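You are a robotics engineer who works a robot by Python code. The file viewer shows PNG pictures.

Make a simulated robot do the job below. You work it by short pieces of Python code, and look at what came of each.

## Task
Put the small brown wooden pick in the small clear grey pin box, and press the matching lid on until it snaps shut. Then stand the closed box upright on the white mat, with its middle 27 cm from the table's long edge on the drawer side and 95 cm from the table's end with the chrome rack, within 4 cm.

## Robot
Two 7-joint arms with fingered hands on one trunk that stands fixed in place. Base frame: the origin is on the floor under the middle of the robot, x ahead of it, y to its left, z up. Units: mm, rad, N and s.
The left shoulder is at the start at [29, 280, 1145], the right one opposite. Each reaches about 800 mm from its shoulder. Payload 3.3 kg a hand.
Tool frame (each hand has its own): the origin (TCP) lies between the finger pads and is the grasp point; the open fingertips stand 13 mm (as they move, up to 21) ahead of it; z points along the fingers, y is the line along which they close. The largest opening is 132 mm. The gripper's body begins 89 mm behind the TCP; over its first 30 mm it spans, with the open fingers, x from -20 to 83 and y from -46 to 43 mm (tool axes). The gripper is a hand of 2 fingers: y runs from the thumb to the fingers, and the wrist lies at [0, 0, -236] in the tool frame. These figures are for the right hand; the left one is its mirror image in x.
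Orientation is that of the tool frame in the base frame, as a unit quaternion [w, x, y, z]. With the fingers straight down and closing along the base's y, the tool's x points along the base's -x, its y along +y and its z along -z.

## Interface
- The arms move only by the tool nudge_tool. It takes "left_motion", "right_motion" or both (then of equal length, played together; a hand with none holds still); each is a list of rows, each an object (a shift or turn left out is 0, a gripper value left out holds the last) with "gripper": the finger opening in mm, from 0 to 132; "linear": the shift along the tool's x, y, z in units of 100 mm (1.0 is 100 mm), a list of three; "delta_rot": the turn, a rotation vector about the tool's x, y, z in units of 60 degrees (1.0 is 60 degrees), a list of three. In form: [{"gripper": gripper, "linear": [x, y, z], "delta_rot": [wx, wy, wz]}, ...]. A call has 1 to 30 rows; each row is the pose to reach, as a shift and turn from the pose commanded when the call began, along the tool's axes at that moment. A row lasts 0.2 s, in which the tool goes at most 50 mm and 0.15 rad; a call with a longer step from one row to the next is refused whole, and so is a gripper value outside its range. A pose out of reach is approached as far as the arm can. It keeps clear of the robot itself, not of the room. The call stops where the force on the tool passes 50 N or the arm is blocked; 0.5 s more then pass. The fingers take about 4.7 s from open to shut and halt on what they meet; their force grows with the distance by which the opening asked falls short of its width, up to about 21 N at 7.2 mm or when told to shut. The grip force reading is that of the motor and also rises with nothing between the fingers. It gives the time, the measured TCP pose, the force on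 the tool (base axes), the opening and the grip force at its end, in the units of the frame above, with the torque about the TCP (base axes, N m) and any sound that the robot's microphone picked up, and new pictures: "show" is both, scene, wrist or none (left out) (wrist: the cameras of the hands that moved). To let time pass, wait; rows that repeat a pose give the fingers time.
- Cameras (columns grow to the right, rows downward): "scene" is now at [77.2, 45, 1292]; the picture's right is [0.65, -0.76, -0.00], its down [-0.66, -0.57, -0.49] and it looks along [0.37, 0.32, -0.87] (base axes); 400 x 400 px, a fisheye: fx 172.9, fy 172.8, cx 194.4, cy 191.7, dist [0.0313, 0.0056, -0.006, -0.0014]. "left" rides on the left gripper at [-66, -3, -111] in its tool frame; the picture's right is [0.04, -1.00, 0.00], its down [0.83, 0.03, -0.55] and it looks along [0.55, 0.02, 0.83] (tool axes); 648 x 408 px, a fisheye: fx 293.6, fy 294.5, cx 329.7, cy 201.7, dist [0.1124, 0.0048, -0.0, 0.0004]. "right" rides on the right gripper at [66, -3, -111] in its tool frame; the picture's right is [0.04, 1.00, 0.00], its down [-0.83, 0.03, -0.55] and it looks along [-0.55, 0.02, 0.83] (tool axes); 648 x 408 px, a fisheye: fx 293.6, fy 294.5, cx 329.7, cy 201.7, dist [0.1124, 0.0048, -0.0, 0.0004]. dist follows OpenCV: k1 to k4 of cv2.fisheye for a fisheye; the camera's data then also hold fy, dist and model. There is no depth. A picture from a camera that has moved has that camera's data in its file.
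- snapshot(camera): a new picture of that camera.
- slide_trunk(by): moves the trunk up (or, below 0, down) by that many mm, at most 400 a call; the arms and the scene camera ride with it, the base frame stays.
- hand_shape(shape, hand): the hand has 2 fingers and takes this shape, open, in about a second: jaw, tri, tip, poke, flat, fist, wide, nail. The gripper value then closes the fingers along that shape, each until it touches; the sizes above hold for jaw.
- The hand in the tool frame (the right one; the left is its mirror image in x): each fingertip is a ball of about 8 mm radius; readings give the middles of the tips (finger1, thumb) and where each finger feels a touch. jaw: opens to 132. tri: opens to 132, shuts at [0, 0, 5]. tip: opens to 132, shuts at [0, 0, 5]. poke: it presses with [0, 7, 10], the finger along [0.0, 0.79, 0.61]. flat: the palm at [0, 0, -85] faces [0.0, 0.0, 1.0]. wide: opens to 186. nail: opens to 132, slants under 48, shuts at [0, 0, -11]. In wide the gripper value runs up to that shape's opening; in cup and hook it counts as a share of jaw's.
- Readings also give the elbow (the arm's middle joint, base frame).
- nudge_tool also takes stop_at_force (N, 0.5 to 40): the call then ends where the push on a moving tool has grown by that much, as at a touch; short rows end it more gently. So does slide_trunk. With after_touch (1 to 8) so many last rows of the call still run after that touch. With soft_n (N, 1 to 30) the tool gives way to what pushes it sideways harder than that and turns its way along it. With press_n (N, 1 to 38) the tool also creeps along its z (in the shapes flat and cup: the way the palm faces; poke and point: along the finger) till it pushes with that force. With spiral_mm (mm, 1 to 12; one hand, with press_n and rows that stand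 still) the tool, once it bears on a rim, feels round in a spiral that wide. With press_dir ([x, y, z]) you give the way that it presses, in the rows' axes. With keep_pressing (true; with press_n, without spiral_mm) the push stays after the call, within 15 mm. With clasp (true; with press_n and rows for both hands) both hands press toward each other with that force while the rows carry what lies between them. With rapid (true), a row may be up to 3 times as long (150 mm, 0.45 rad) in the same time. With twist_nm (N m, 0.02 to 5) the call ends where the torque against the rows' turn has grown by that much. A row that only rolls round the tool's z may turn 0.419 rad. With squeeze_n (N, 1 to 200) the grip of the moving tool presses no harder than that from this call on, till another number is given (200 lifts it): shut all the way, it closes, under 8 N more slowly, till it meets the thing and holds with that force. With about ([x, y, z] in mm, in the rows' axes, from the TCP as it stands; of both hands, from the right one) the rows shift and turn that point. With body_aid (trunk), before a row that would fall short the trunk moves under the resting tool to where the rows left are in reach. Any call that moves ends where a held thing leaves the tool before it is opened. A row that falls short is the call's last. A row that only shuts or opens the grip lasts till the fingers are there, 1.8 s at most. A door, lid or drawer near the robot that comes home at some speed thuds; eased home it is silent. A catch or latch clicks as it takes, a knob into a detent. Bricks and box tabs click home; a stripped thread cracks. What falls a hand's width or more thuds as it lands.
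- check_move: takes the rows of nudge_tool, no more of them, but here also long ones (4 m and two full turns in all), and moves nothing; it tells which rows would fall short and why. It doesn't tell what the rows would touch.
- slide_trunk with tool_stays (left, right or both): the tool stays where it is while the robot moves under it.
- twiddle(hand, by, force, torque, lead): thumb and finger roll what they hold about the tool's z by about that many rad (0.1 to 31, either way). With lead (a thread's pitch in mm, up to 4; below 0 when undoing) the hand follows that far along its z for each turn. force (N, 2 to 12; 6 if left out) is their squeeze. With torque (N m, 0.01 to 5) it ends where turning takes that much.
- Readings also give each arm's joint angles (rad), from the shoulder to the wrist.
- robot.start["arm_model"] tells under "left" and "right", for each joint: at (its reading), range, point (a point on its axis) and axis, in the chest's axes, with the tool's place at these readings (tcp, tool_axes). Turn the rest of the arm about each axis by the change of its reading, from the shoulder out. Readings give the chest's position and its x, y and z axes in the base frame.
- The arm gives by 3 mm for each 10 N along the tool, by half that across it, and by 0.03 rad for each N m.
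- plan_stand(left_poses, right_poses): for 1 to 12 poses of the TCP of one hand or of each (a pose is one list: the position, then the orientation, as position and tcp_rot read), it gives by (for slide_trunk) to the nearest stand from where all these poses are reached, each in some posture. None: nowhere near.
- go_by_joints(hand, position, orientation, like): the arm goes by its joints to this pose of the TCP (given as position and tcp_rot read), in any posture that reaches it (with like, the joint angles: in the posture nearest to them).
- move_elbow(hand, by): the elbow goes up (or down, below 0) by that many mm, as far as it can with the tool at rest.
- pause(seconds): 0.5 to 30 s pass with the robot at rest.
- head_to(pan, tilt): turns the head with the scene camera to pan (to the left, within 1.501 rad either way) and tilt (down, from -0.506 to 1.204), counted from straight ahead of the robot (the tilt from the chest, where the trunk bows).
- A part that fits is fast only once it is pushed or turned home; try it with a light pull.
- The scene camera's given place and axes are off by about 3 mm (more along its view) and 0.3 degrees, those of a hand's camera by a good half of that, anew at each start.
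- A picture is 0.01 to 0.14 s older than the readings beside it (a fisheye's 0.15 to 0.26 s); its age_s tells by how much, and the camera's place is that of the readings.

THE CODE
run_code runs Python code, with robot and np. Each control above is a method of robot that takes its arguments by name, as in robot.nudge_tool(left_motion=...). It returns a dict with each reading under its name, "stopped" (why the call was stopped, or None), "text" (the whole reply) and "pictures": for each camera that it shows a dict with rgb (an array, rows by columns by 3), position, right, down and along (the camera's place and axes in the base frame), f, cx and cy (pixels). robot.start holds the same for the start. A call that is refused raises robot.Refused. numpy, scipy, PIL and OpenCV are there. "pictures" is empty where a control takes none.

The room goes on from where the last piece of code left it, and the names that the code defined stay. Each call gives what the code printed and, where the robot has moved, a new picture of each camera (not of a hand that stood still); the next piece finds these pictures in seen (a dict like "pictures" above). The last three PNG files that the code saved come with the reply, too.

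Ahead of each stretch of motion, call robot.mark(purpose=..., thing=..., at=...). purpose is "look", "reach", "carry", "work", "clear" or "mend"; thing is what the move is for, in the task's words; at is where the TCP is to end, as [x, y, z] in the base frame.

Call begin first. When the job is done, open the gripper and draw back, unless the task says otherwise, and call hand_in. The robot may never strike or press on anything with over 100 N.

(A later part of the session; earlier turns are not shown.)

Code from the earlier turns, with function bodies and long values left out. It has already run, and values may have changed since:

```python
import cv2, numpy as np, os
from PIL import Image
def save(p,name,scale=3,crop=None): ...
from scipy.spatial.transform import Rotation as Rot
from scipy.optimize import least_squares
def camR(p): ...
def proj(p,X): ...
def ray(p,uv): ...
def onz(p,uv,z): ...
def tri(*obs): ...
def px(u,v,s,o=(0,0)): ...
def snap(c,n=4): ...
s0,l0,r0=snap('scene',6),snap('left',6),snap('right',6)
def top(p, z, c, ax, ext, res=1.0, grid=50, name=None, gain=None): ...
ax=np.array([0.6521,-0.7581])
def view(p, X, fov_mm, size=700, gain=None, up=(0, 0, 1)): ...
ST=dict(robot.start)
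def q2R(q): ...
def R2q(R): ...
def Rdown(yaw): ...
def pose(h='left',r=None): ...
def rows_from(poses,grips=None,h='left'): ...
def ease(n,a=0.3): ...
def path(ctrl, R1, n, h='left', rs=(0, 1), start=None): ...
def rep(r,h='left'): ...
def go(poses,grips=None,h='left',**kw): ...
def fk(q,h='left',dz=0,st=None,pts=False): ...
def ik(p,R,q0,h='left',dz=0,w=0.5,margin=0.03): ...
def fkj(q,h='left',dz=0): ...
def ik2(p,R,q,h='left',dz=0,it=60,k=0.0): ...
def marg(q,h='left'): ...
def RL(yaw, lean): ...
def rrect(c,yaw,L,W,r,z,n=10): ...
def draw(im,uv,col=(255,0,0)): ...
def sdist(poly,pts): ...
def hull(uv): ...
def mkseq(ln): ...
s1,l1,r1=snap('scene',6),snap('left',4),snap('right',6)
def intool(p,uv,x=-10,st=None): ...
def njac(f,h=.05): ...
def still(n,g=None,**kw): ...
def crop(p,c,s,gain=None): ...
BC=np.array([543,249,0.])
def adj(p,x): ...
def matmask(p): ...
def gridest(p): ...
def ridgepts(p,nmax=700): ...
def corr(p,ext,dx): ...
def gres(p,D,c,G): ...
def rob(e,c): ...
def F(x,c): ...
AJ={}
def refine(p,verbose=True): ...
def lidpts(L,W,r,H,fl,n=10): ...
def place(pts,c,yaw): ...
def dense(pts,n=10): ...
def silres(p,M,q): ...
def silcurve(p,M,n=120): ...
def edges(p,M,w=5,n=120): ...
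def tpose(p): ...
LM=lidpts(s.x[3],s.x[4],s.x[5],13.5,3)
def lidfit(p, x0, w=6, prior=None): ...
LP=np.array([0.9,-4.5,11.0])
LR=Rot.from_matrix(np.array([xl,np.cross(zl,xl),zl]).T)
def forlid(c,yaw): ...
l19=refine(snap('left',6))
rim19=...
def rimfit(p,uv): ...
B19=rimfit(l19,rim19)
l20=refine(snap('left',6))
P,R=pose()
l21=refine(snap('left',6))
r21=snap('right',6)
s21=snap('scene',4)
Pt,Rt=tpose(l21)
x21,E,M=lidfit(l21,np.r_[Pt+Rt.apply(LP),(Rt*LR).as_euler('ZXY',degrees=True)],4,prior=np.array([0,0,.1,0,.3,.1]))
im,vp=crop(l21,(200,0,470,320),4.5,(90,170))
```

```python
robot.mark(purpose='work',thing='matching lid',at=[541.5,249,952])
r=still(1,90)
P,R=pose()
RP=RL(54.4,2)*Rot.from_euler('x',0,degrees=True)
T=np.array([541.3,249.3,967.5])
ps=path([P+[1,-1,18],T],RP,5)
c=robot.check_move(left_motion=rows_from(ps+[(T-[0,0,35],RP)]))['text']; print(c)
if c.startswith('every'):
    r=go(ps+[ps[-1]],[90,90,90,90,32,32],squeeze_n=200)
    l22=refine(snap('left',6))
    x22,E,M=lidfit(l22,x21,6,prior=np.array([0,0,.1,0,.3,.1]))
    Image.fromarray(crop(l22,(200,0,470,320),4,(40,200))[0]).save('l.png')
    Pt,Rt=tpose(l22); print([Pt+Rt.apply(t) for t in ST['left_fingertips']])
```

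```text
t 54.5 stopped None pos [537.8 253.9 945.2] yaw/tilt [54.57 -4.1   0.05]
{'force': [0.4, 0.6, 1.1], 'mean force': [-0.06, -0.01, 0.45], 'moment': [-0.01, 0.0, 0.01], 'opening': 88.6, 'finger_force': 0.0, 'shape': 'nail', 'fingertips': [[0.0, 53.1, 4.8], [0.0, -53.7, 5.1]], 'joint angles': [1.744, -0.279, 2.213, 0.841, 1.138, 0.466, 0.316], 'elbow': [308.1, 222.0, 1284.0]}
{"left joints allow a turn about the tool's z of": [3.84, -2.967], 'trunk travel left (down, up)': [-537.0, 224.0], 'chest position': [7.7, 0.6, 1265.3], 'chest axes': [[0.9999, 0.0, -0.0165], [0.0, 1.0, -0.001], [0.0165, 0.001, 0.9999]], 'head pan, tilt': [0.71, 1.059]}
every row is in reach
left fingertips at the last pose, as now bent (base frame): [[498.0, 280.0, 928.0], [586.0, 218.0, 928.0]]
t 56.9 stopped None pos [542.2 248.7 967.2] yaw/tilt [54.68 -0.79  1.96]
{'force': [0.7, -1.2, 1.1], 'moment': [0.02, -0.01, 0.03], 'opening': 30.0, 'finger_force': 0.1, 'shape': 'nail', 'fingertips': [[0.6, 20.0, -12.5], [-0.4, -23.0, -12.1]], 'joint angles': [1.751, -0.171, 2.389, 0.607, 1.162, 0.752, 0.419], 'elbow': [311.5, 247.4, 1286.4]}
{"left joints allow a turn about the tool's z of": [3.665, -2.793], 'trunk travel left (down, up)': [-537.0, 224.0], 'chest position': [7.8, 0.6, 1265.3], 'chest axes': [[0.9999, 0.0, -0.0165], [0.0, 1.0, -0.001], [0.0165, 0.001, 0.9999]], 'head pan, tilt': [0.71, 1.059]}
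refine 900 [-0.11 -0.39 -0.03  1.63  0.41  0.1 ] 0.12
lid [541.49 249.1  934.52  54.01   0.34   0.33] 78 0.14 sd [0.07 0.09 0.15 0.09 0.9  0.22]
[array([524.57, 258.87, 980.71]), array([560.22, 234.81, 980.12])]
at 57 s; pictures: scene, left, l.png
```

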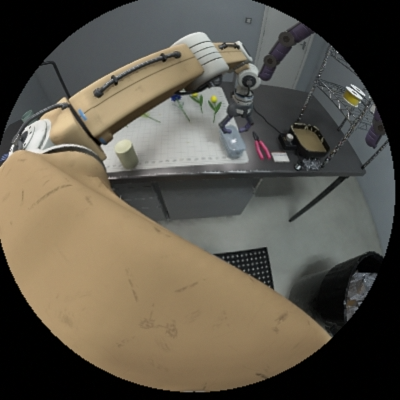

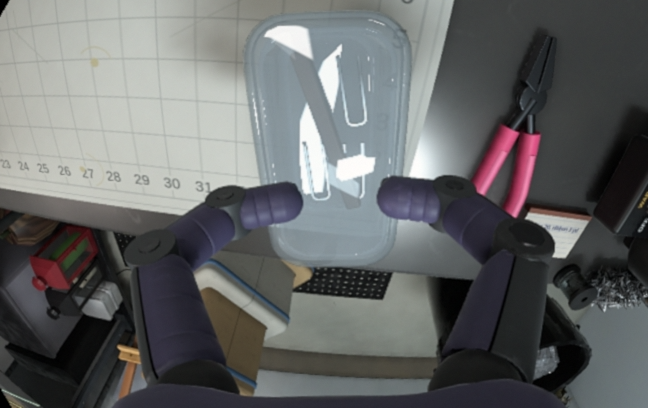

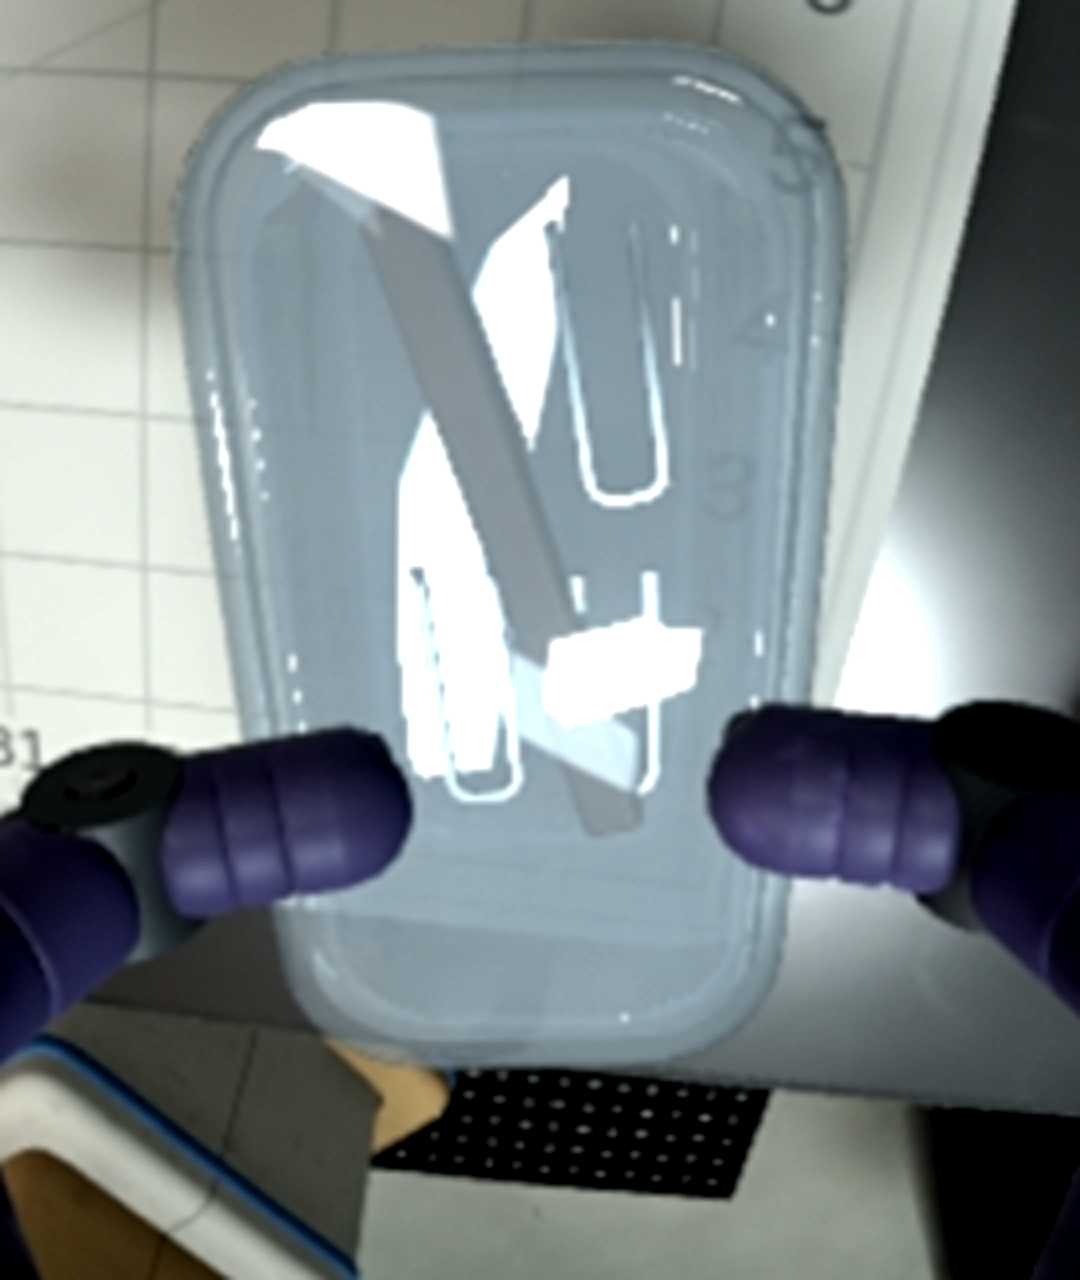

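```python
robot.mark(purpose='work',thing='matching lid',at=[541.3,250.8,941])
P,R=pose()
r=go(path([P+[-.9,2.1,-21]],R,4))
dn=pose()[1].inv().apply([0,0,-1]).tolist()
r=still(10,press_n=25,press_dir=dn,show='wrist')
print([l for l in r['text'].split('\n') if not l.startswith(('right_','left_'))])
```

```text
t 58.2 stopped None pos [539.9 250.9 946.9] yaw/tilt [54.78 -0.74  1.8 ]
{'force': [0.0, 0.8, -0.3], 'moment': [-0.01, 0.03, 0.02], 'opening': 31.1, 'finger_force': 0.0, 'shape': 'nail', 'fingertips': [[-0.2, 23.4, -10.3], [-0.1, -24.4, -11.0]], 'joint angles': [1.705, -0.171, 2.375, 0.597, 1.131, 0.723, 0.403], 'elbow': [314.7, 247.3, 1268.2]}
{"left joints allow a turn about the tool's z of": [3.665, -2.793], 'trunk travel left (down, up)': [-537.0, 224.0], 'chest position': [7.8, 0.7, 1265.3], 'chest axes': [[0.9999, 0.0, -0.0165], [0.0, 1.0, -0.001], [0.0165, 0.001, 0.9999]], 'head pan, tilt': [0.71, 1.059]}
t 60.5 stopped None pos [543.3 249.  939.8] yaw/tilt [54.53 -1.36  1.61]
{'force': [1.7, -2.1, 25.1], 'mean force': [2.63, -0.7, 18.91], 'moment': [-0.12, -0.05, 0.01], 'opening': 27.4, 'finger_force': 0.6, 'shape': 'nail', 'fingertips': [[-0.7, 15.8, -15.8], [0.0, -20.9, -16.2]], 'touch': [[1.8, 17.1, -8.5], [2.4, -21.3, -7.9]], 'joint angles': [1.679, -0.152, 2.4, 0.56, 1.101, 0.735, 0.393], 'elbow': [314.5, 257.3, 1262.0]}
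{"left joints allow a turn about the tool's z of": [3.491, -2.793], 'trunk travel left (down, up)': [-537.0, 224.0], 'chest position': [4.5, -1.1, 1265.2], 'chest axes': [[0.9999, 0.0, -0.0146], [0.0, 1.0, 0.0004], [0.0146, -0.0004, 0.9999]], 'head pan, tilt': [0.71, 1.059], 'heard': 'snap'}
['t: 60.5', "left joints allow a turn about the tool's z of: [3.491, -2.793]", 'trunk travel left (down, up): [-537.0, 224.0]', 'chest position: [4.5, -1.1, 1265.2]', 'chest axes: [[0.9999, 0.0, -0.0146], [0.0, 1.0, 0.0004], [0.0146, -0.0004, 0.9999]]', 'head pan, tilt: [0.71, 1.059]', 'heard: snap']
at 61 s; pictures: scene, left
```

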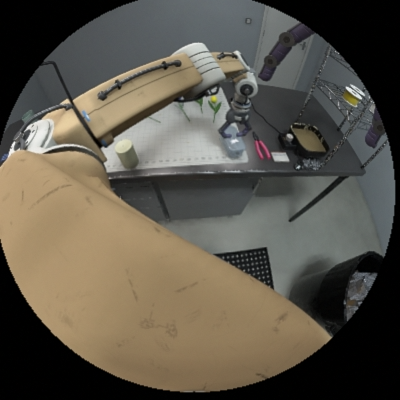

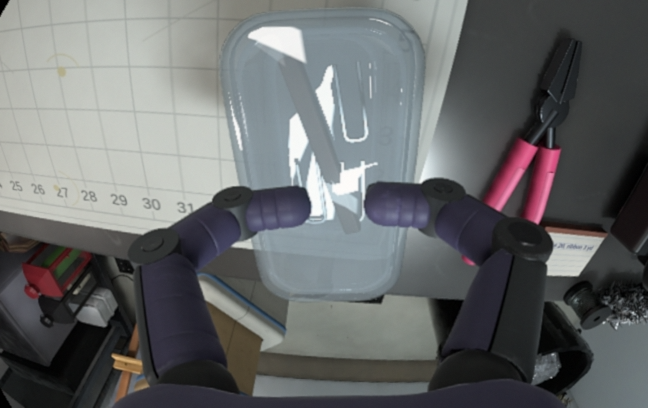

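```python
ZT=888.0
O=np.array([300,350.]); 
a=top(AJ['l0'],ZT,O,ax,(-300,700,-60,360),.7,50); b=top(AJ['l6'],ZT,O,ax,(-300,700,-60,360),.7,50)
Image.fromarray(np.vstack([a,b])).save('l.png')
a=top(AJ['l3'],ZT,O,ax,(-300,700,-60,360),.7,50); b=top(AJ['l11'],ZT,O,ax,(-300,700,-60,360),.7,50)
Image.fromarray(np.vstack([a,b])).save('r.png')
a=top(s1,ZT,O,ax,(-300,1100,-60,500),.9,50,gain=(0,220)); b=top(r1,ZT,O,ax,(-300,1100,-60,500),.9,50)
Image.fromarray(np.vstack([a,b])).save('s.png')
```

```text
at 61 s; pictures: l.png, r.png, s.png
```

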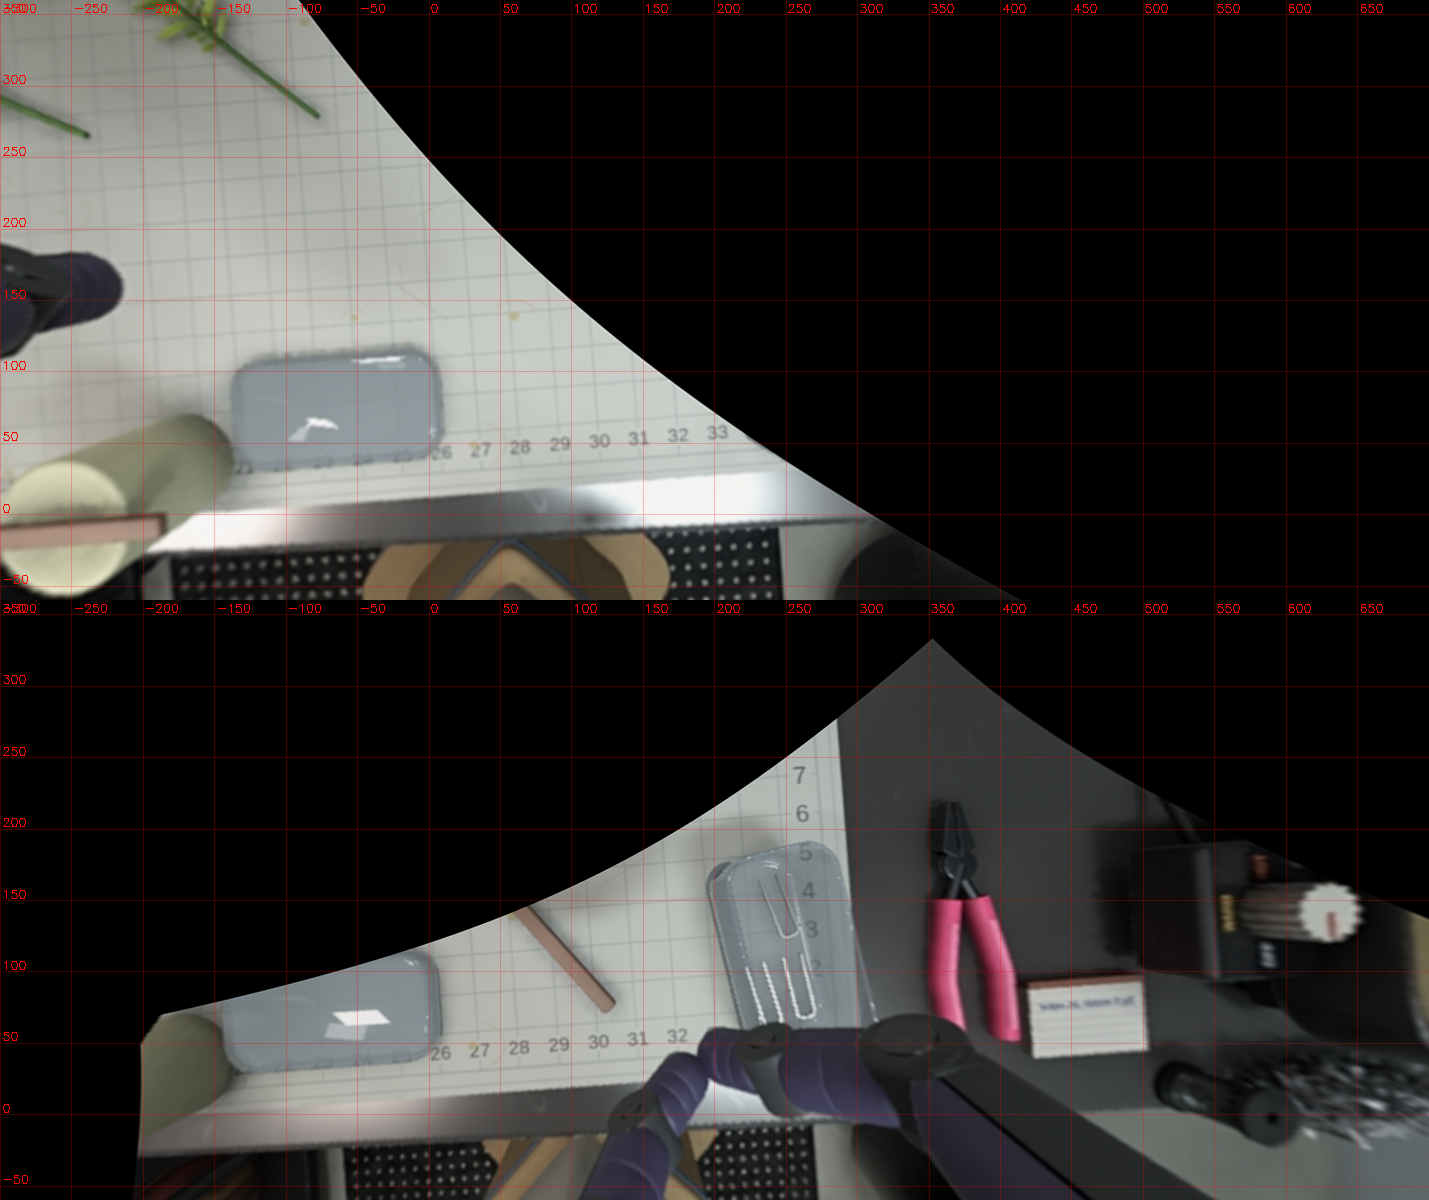

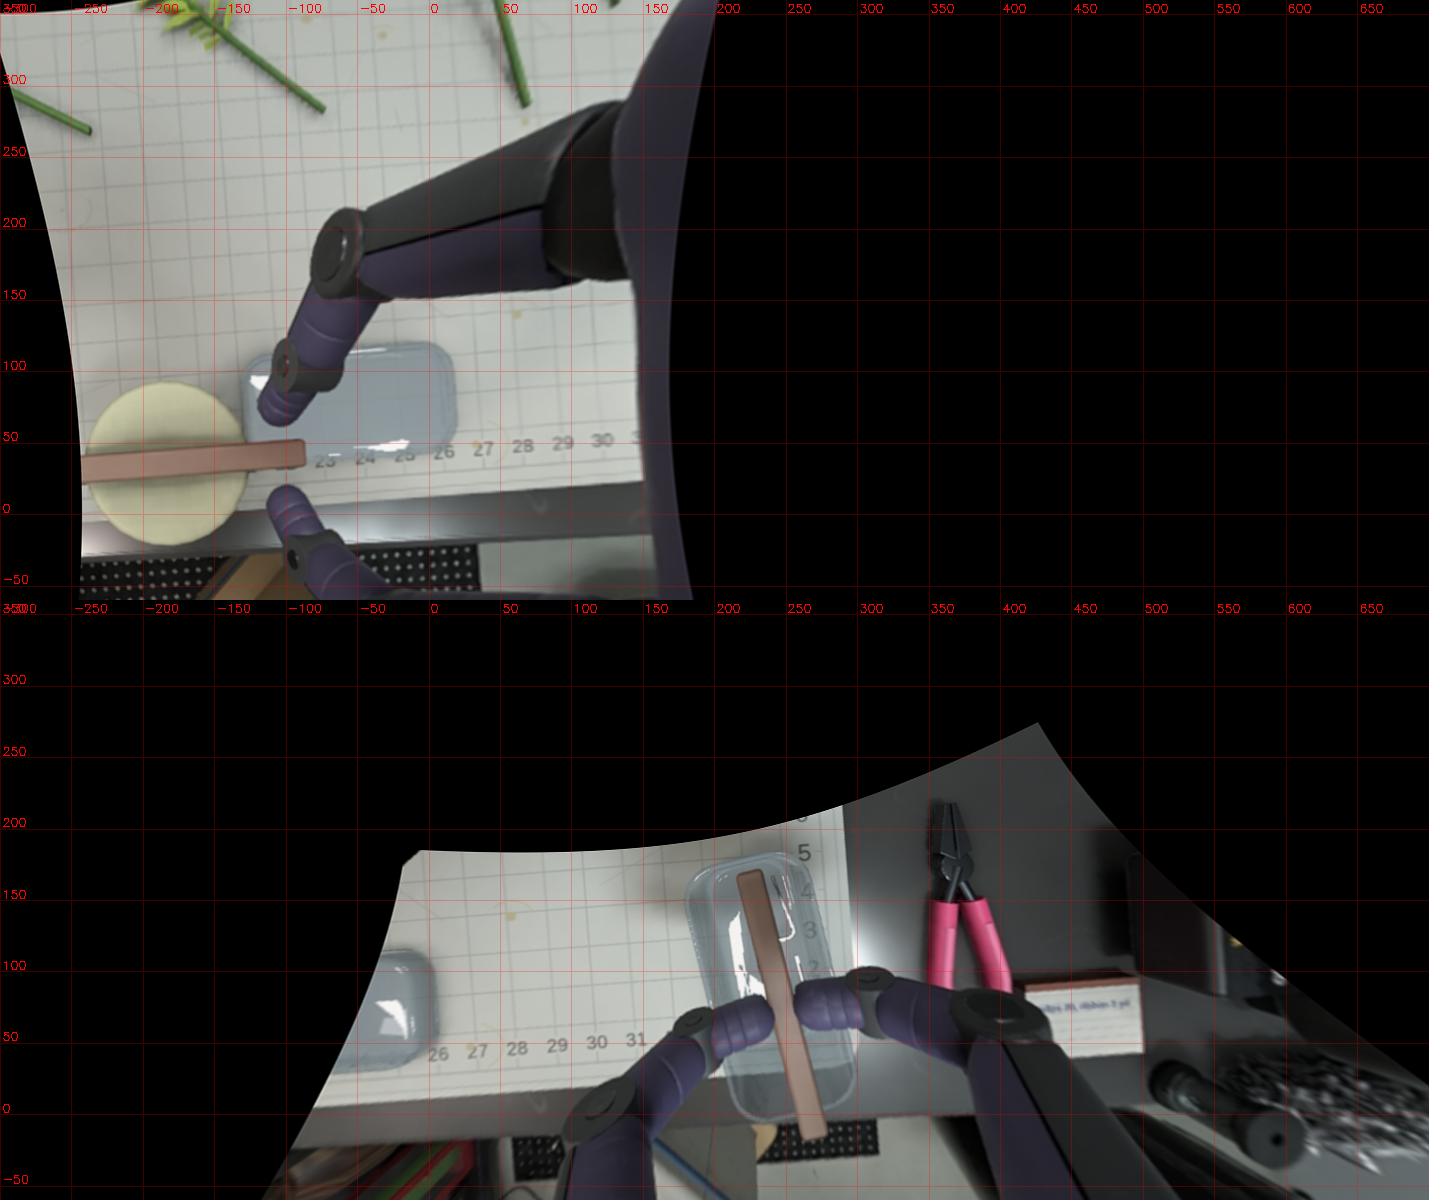

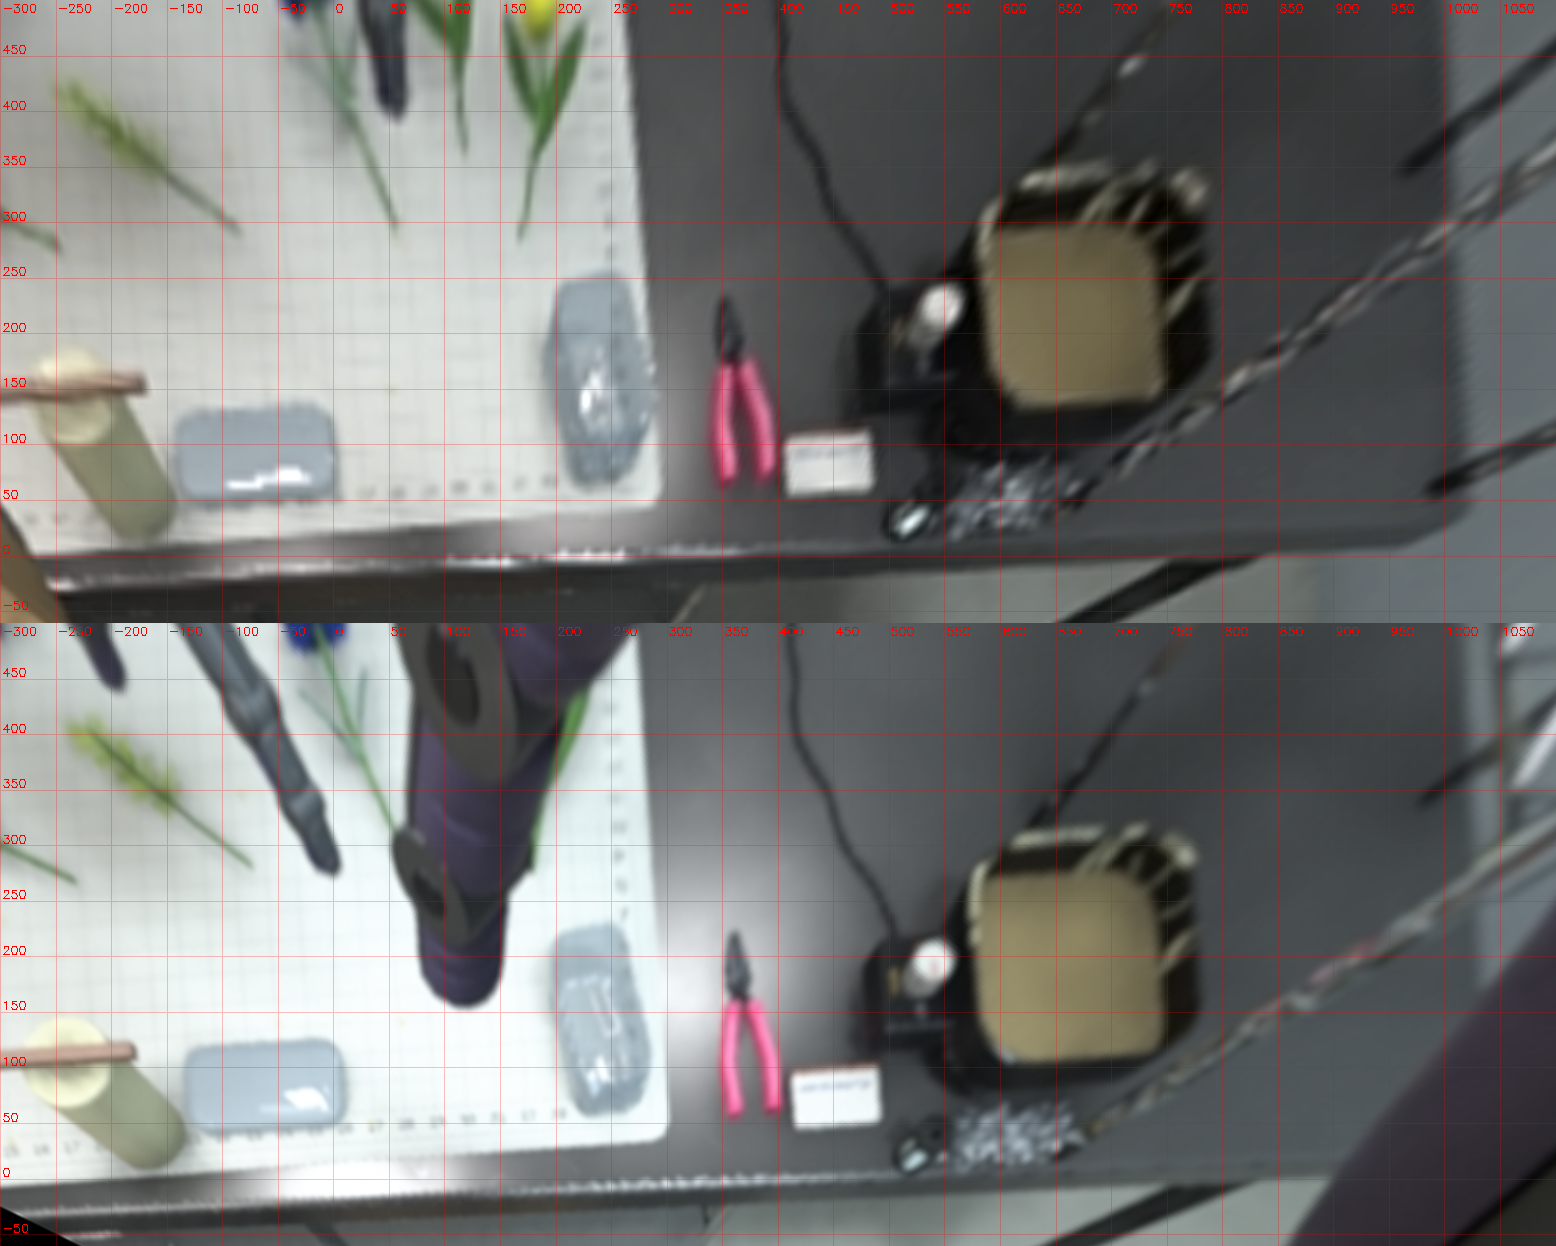

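```python
ay=np.array([-ax[1],ax[0]])
NOM=O+72*ax+254*ay; TG=O+72*ax+240*ay; print(NOM,TG)
l23=refine(snap('left',5)); x23,E,M=lidfit(l23,x22,6,prior=np.array([0,0,.1,0,.3,.1]))
print('stem',tri((AJ['l3'],np.array([538,338.])),(r0,px(1329,574,2.5))),onz(AJ['l7'],np.array([634,62.]),893),onz(AJ['l3'],np.array([538,338.]),893))
def RR(yaw,lean,roll): return RL(yaw,lean)*Rot.from_euler('x',roll,degrees=True)
print(RR(54,0,5).apply([0,0,-236]))
B0=np.r_[x23[:2],0]; B1=np.r_[TG,0]
for ln,ro in [(0,0),(0,2),(0,3),(0,4),(0,5),(-1,3),(-1,4),(-2,3),(-2,4)]:
    seq=[(B0+[0,0,966],RR(54.2,ln,ro)),(B0+[0,0,945],RR(54.2,ln,ro)),(B0+[0,0,968],RR(54.2,ln,ro)),([520,350,972],RR(94,ln,ro)),(B1+[0,0,966],RR(133,ln,ro)),(B1+[0,0,940],RR(133,ln,ro))]
    print(ln,ro,robot.check_move(left_motion=rows_from(seq))['text'].split('\n')[0][:150])
```

```text
[539.51 461.05] [528.9  451.92]
refine 900 [ 0.53 -0.41  0.08  0.4  -2.69 -2.02] 0.13
lid [541.46 249.13 933.84  53.96  -6.37  -0.33] 78 0.19 sd [0.06 0.07 0.18 0.1  0.81 0.18]
stem (array([561.08, 485.84, 888.4 ]), [array([-0.2, -0.1]), array([0. , 0.1])]) [623.16 394.87 893.  ] [555.11 485.94 893.  ]
[-16.64  12.09 235.1 ]
0 0 left hand would fall short: row 5, 6 (row 5: joint 3 at its end (1 is at the shoulder); short by 20.0 mm and 0.14 rad; another posture of the arm reac
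0 2 every row is in reach
0 3 every row is in reach
0 4 every row is in reach
0 5 every row is in reach
-1 3 every row is in reach
-1 4 every row is in reach
-2 3 every row is in reach
-2 4 every row is in reach
at 61 s; pictures: scene
```

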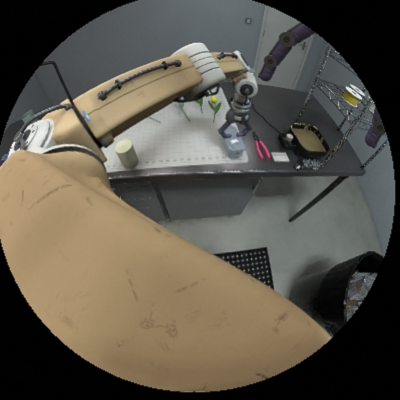

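```python
RG=RR(54.1,0,2.7)
G=B0+[0,0,940.7]-RG.apply([0,-.3,4.9]); print(G)
robot.mark(purpose='reach',thing='closed pin box',at=G.tolist())
P,R=pose()
ps=path([P+[0,0,22],np.r_[G[:2],971]],RG,6,rs=(.3,1))
r=go(ps+[ps[-1]],[None,None,None,90,90,90,90])
l24=refine(snap('left',6)); r24=snap('right',6); s24=snap('scene',4)
x24,E,M=lidfit(l24,x22,5,prior=np.array([0,0,.1,0,.3,.1]))
Image.fromarray(crop(l24,(200,0,470,320),4,(60,190))[0]).save('l.png')
Image.fromarray(np.hstack([view(s24,BC+[0,0,935],220,700)[0],view(r24,BC+[0,0,935],220,700)[0]])).save('s.png')
Pt,Rt=tpose(l24); print([Pt+Rt.apply(t) for t in ST['left_fingertips']])
```

```text
[541.03 249.44 945.58]
t 62.5 stopped None pos [537.8 250.9 958.5] yaw/tilt [54.23 -1.71 -1.57]
{'force': [0.1, -0.1, 0.4], 'moment': [-0.02, 0.02, -0.02], 'opening': 94.1, 'finger_force': 0.0, 'shape': 'nail', 'fingertips': [[0.1, 53.5, 5.9], [-0.3, -52.8, 4.4]], 'joint angles': [1.754, -0.192, 2.299, 0.703, 1.196, 0.59, 0.372], 'elbow': [310.9, 244.6, 1287.6]}
{"left joints allow a turn about the tool's z of": [3.665, -2.793], 'trunk travel left (down, up)': [-537.0, 224.0], 'chest position': [7.5, 1.4, 1264.2], 'chest axes': [[0.9999, 0.0, -0.0166], [0.0, 1.0, -0.0011], [0.0166, 0.001, 0.9999]], 'head pan, tilt': [0.71, 1.059]}
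refine 900 [-0.65  0.68  0.17  1.72 -0.45 -1.54] 0.13
lid [540.62 249.35 933.16  53.7    0.83  -0.19] 83 0.11 sd [0.06 0.07 0.18 0.08 0.87 0.23]
[array([493.38, 281.13, 952.51]), array([579.68, 219.34, 958.47])]
at 62 s; pictures: scene, left, l.png, s.png
```

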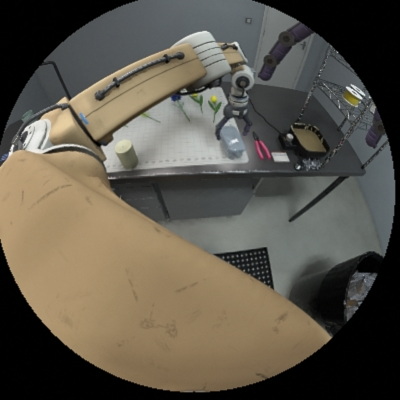

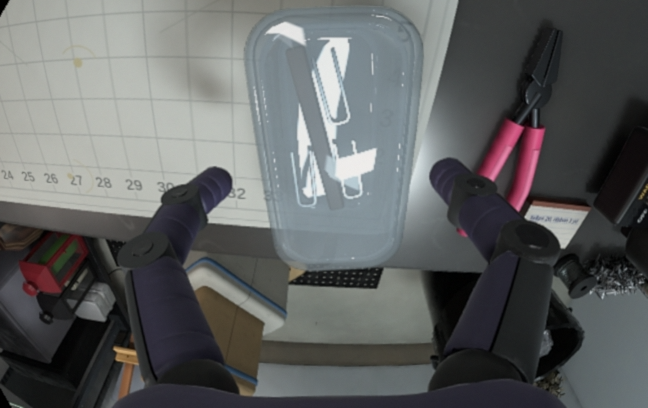

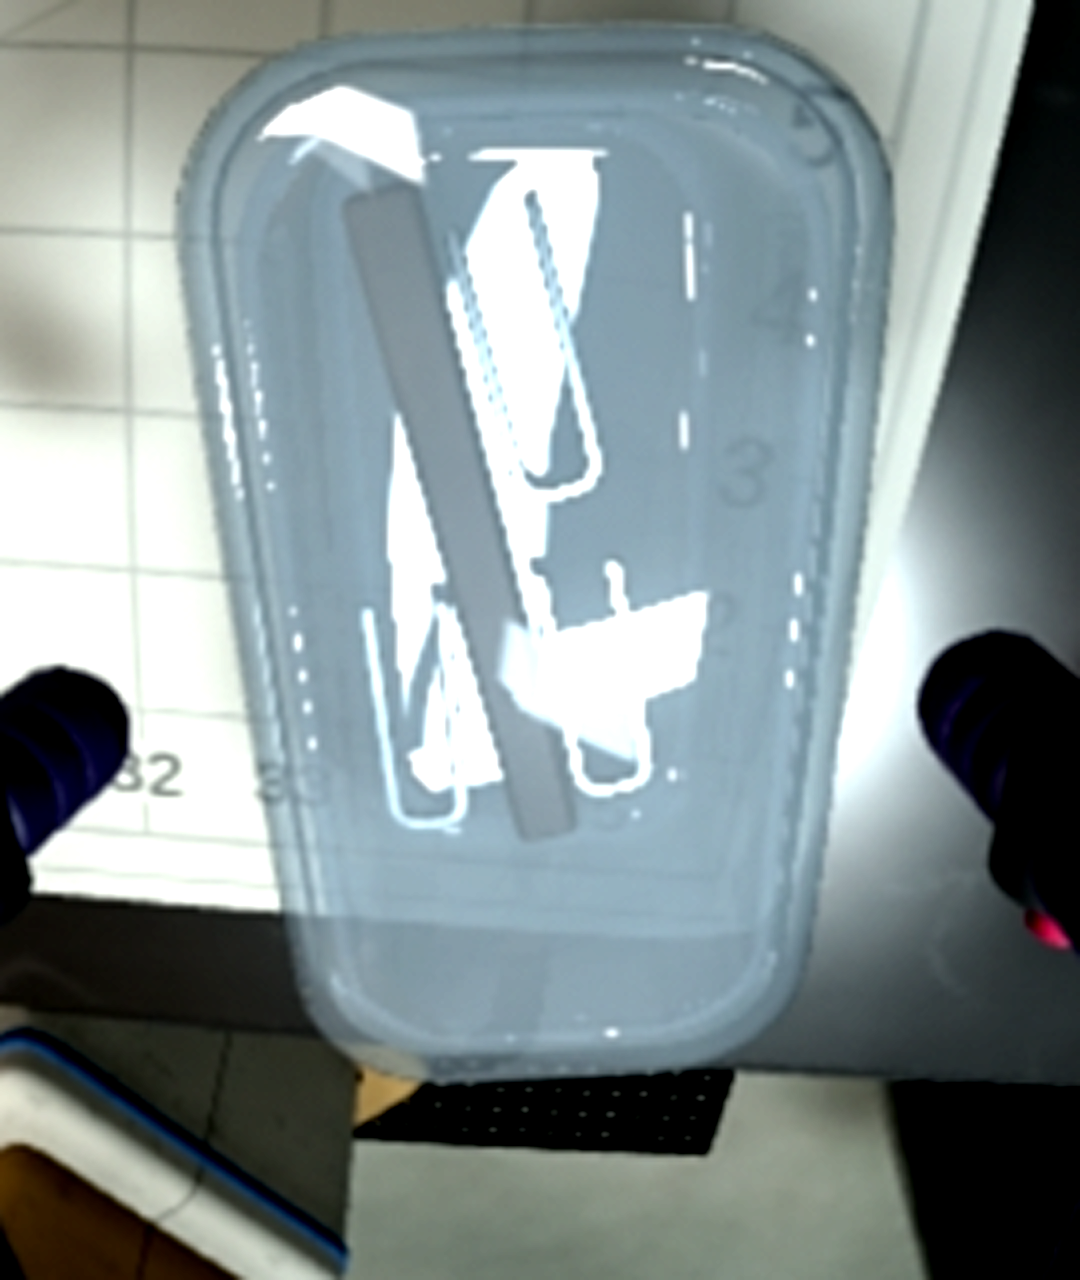

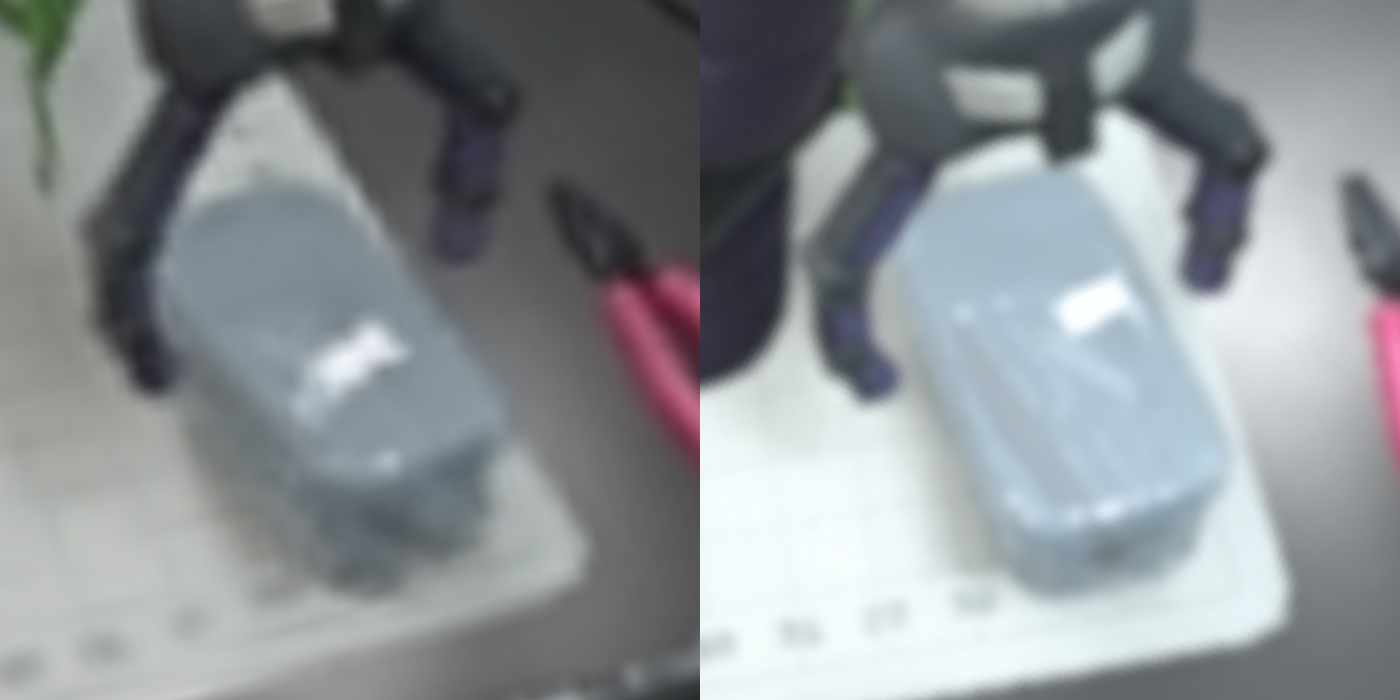

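```python
P,R=pose()
T=P+[4.0,-1.0,-15.6]
robot.mark(purpose='reach',thing='closed pin box',at=T.tolist())
r=go(path([P+[4,-1,-6],T],R,4),82)
l25=refine(snap('left',5)); Pt,Rt=tpose(l25); tips=np.array([Pt+Rt.apply(t) for t in ST['left_fingertips']]); print(tips,tips.mean(0))
x25,E,M=lidfit(l25,x24,5,prior=np.array([0,0,.1,0,.3,.1]))
if 935<tips[:,2].min() and tips[:,2].max()<944 and np.linalg.norm(tips.mean(0)[:2]-x25[:2])<3.5:
    r=still(1,0,squeeze_n=9)
    l26=refine(snap('left',5)); x26,E,M=lidfit(l26,x25,5,prior=np.array([0,0,.1,0,.3,.1]))
    Pt,Rt=tpose(l26); print([Pt+Rt.apply(t) for t in ST['left_touch'] if t is not None])
    Image.fromarray(crop(l26,(170,0,500,320),3.5,(30,200))[0]).save('l.png')
```

```text
t 63.6 stopped None pos [542.8 250.9 945.3] yaw/tilt [54.24 -1.65 -1.47]
{'force': [0.3, 0.0, 0.2], 'moment': [-0.06, 0.01, -0.01], 'opening': 81.1, 'finger_force': 0.2, 'shape': 'nail', 'fingertips': [[0.2, 48.0, 4.7], [-0.6, -48.8, 4.9]], 'joint angles': [1.705, -0.152, 2.356, 0.614, 1.155, 0.646, 0.379], 'elbow': [312.7, 251.3, 1274.4]}
{"left joints allow a turn about the tool's z of": [3.491, -2.793], 'trunk travel left (down, up)': [-537.0, 224.0], 'chest position': [7.5, 1.4, 1264.2], 'chest axes': [[0.9999, 0.0, -0.0166], [0.0, 1.0, -0.001], [0.0166, 0.001, 0.9999]], 'head pan, tilt': [0.71, 1.059]}
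refine 900 [-0.29  1.31  1.95  0.72 -2.13 -1.16] 0.16
[[503.25 277.59 940.96]
 [582.22 221.74 944.72]] [542.73 249.66 942.84]
lid [541.68 247.55 930.26  55.29  -1.19   3.83] 70 0.31 sd [0.08 0.08 0.13 0.12 0.64 0.18]
at 64 s; pictures: scene, left
```

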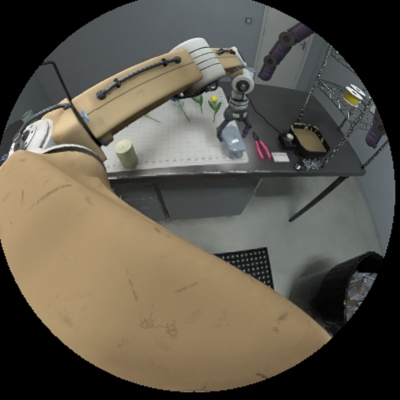

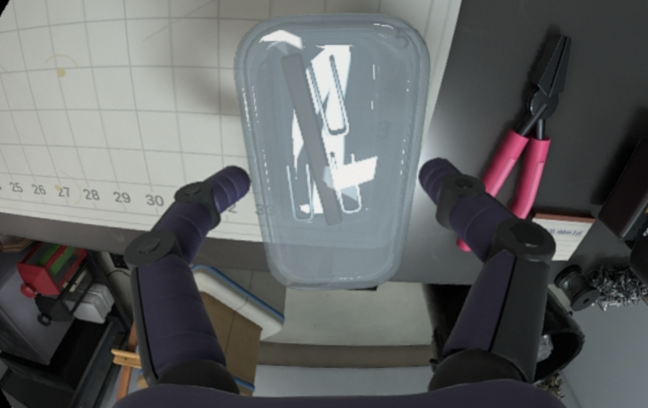

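```python
l25=refine(snap('left',6)); Pt,Rt=tpose(l25); tips=np.array([Pt+Rt.apply(t) for t in ST['left_fingertips']]); print(tips,tips.mean(0))
im,vp=crop(l25,(190,0,470,320),4,(40,190))
Mx=Rot.from_euler('ZXY',[x24[3],0,0],degrees=True).apply(LM)+x24[:3]
draw(im,(silcurve(l25,Mx)[0]-[190,0]+.5)*4-.5)
x25,E,M=lidfit(l25,x24,3,prior=np.array([0,0,.1,0,.3,.1]))
for e in E: cv2.circle(im,tuple(np.round((e-[190,0]+.5)*4-.5).astype(int).tolist()),2,(0,200,0),-1)
Image.fromarray(im).save('l.png')
```

```text
refine 900 [-0.31  1.28  1.94  1.08 -2.33 -1.22] 0.16
[[503.23 277.57 940.95]
 [582.21 221.71 944.71]] [542.72 249.64 942.83]
lid [539.78 248.59 929.98  52.41  -6.98   2.76] 60 0.12 sd [0.09 0.07 0.14 0.14 0.81 0.17]
at 64 s; pictures: l.png
```

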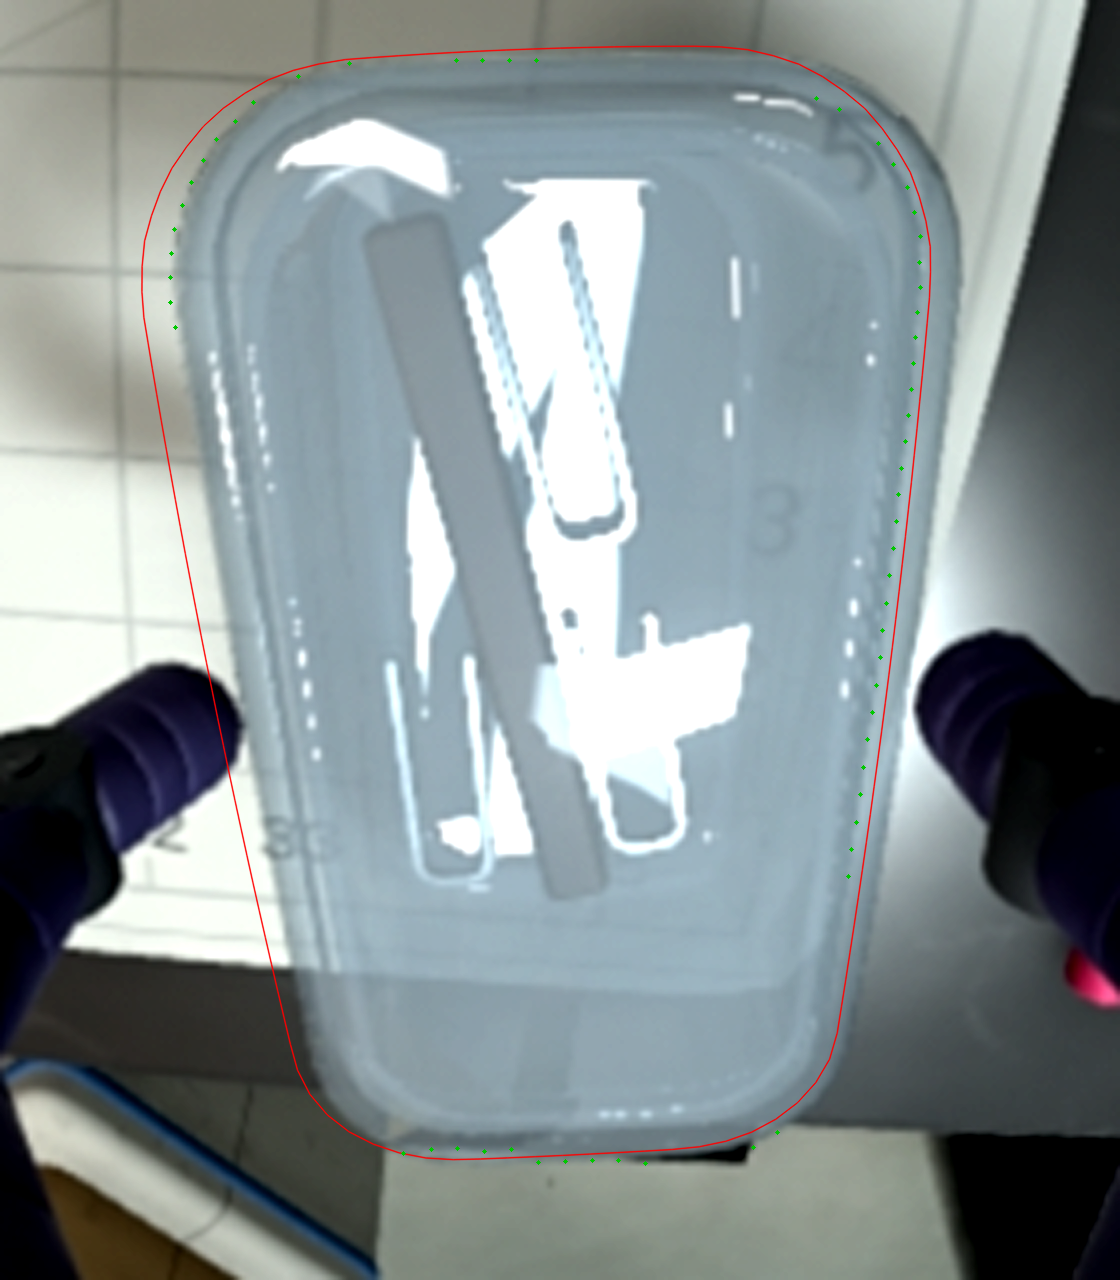

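```python
x25,E,M=lidfit(l25,np.r_[x24[:3]+[2.4,-1.7,0],53.7,0,0],3,prior=np.array([0,0,.1,0,.3,.1]))
if abs(x25[2]-933.3)<1.5 and abs(x25[5])<1.5:
    P,R=pose()
    r=go([(P+[0,-.5,-1.5],R),(P+[0,-.8,-3],R),(P+[0,-.8,-3],R),(P+[0,-.8,-3],R)],[None,None,None,0],squeeze_n=9)
    l26=refine(snap('left',5)); x26,E,M=lidfit(l26,x25,5,prior=np.array([0,0,.1,0,.3,.1]))
    Pt,Rt=tpose(l26); print([Pt+Rt.apply(t) for t in ST['left_touch'] if t is not None])
    Image.fromarray(crop(l26,(170,0,500,320),3.5,(30,200))[0]).save('l.png')
```

```text
lid [542.91 247.91 933.06  53.02  -4.12   0.28] 80 0.13 sd [0.06 0.07 0.1  0.08 0.6  0.14]
t 65.2 stopped None pos [542.  247.9 941.2] yaw/tilt [54.23 -1.71 -1.57]
{'force': [-0.1, 0.4, 1.4], 'mean force': [-0.09, 0.02, 0.45], 'moment': [-0.01, -0.02, 0.02], 'opening': 71.7, 'finger_force': 8.8, 'shape': 'nail', 'fingertips': [[0.0, 42.3, 5.5], [-0.2, -43.6, 5.0]], 'touch': [[0.6, 36.7, 4.5], [0.0, -38.2, 4.8]], 'joint angles': [1.7, -0.157, 2.353, 0.618, 1.15, 0.637, 0.379], 'elbow': [310.6, 255.4, 1270.4]}
{"left joints allow a turn about the tool's z of": [3.491, -2.793], 'trunk travel left (down, up)': [-537.0, 224.0], 'chest position': [7.2, 1.5, 1264.2], 'chest axes': [[0.9999, 0.0, -0.0163], [0.0, 1.0, -0.0011], [0.0163, 0.0011, 0.9999]], 'head pan, tilt': [0.71, 1.059]}
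refine 900 [-0.11  0.28 -0.21  1.   -0.81 -0.04] 0.14
lid [542.96 247.96 932.79  53.16  -5.4   -0.82] 80 0.19 sd [0.06 0.07 0.11 0.11 0.69 0.17]
[array([511.83, 269.38, 936.51]), array([572.91, 226.12, 939.38])]
at 65 s; pictures: scene, left, l.png
```

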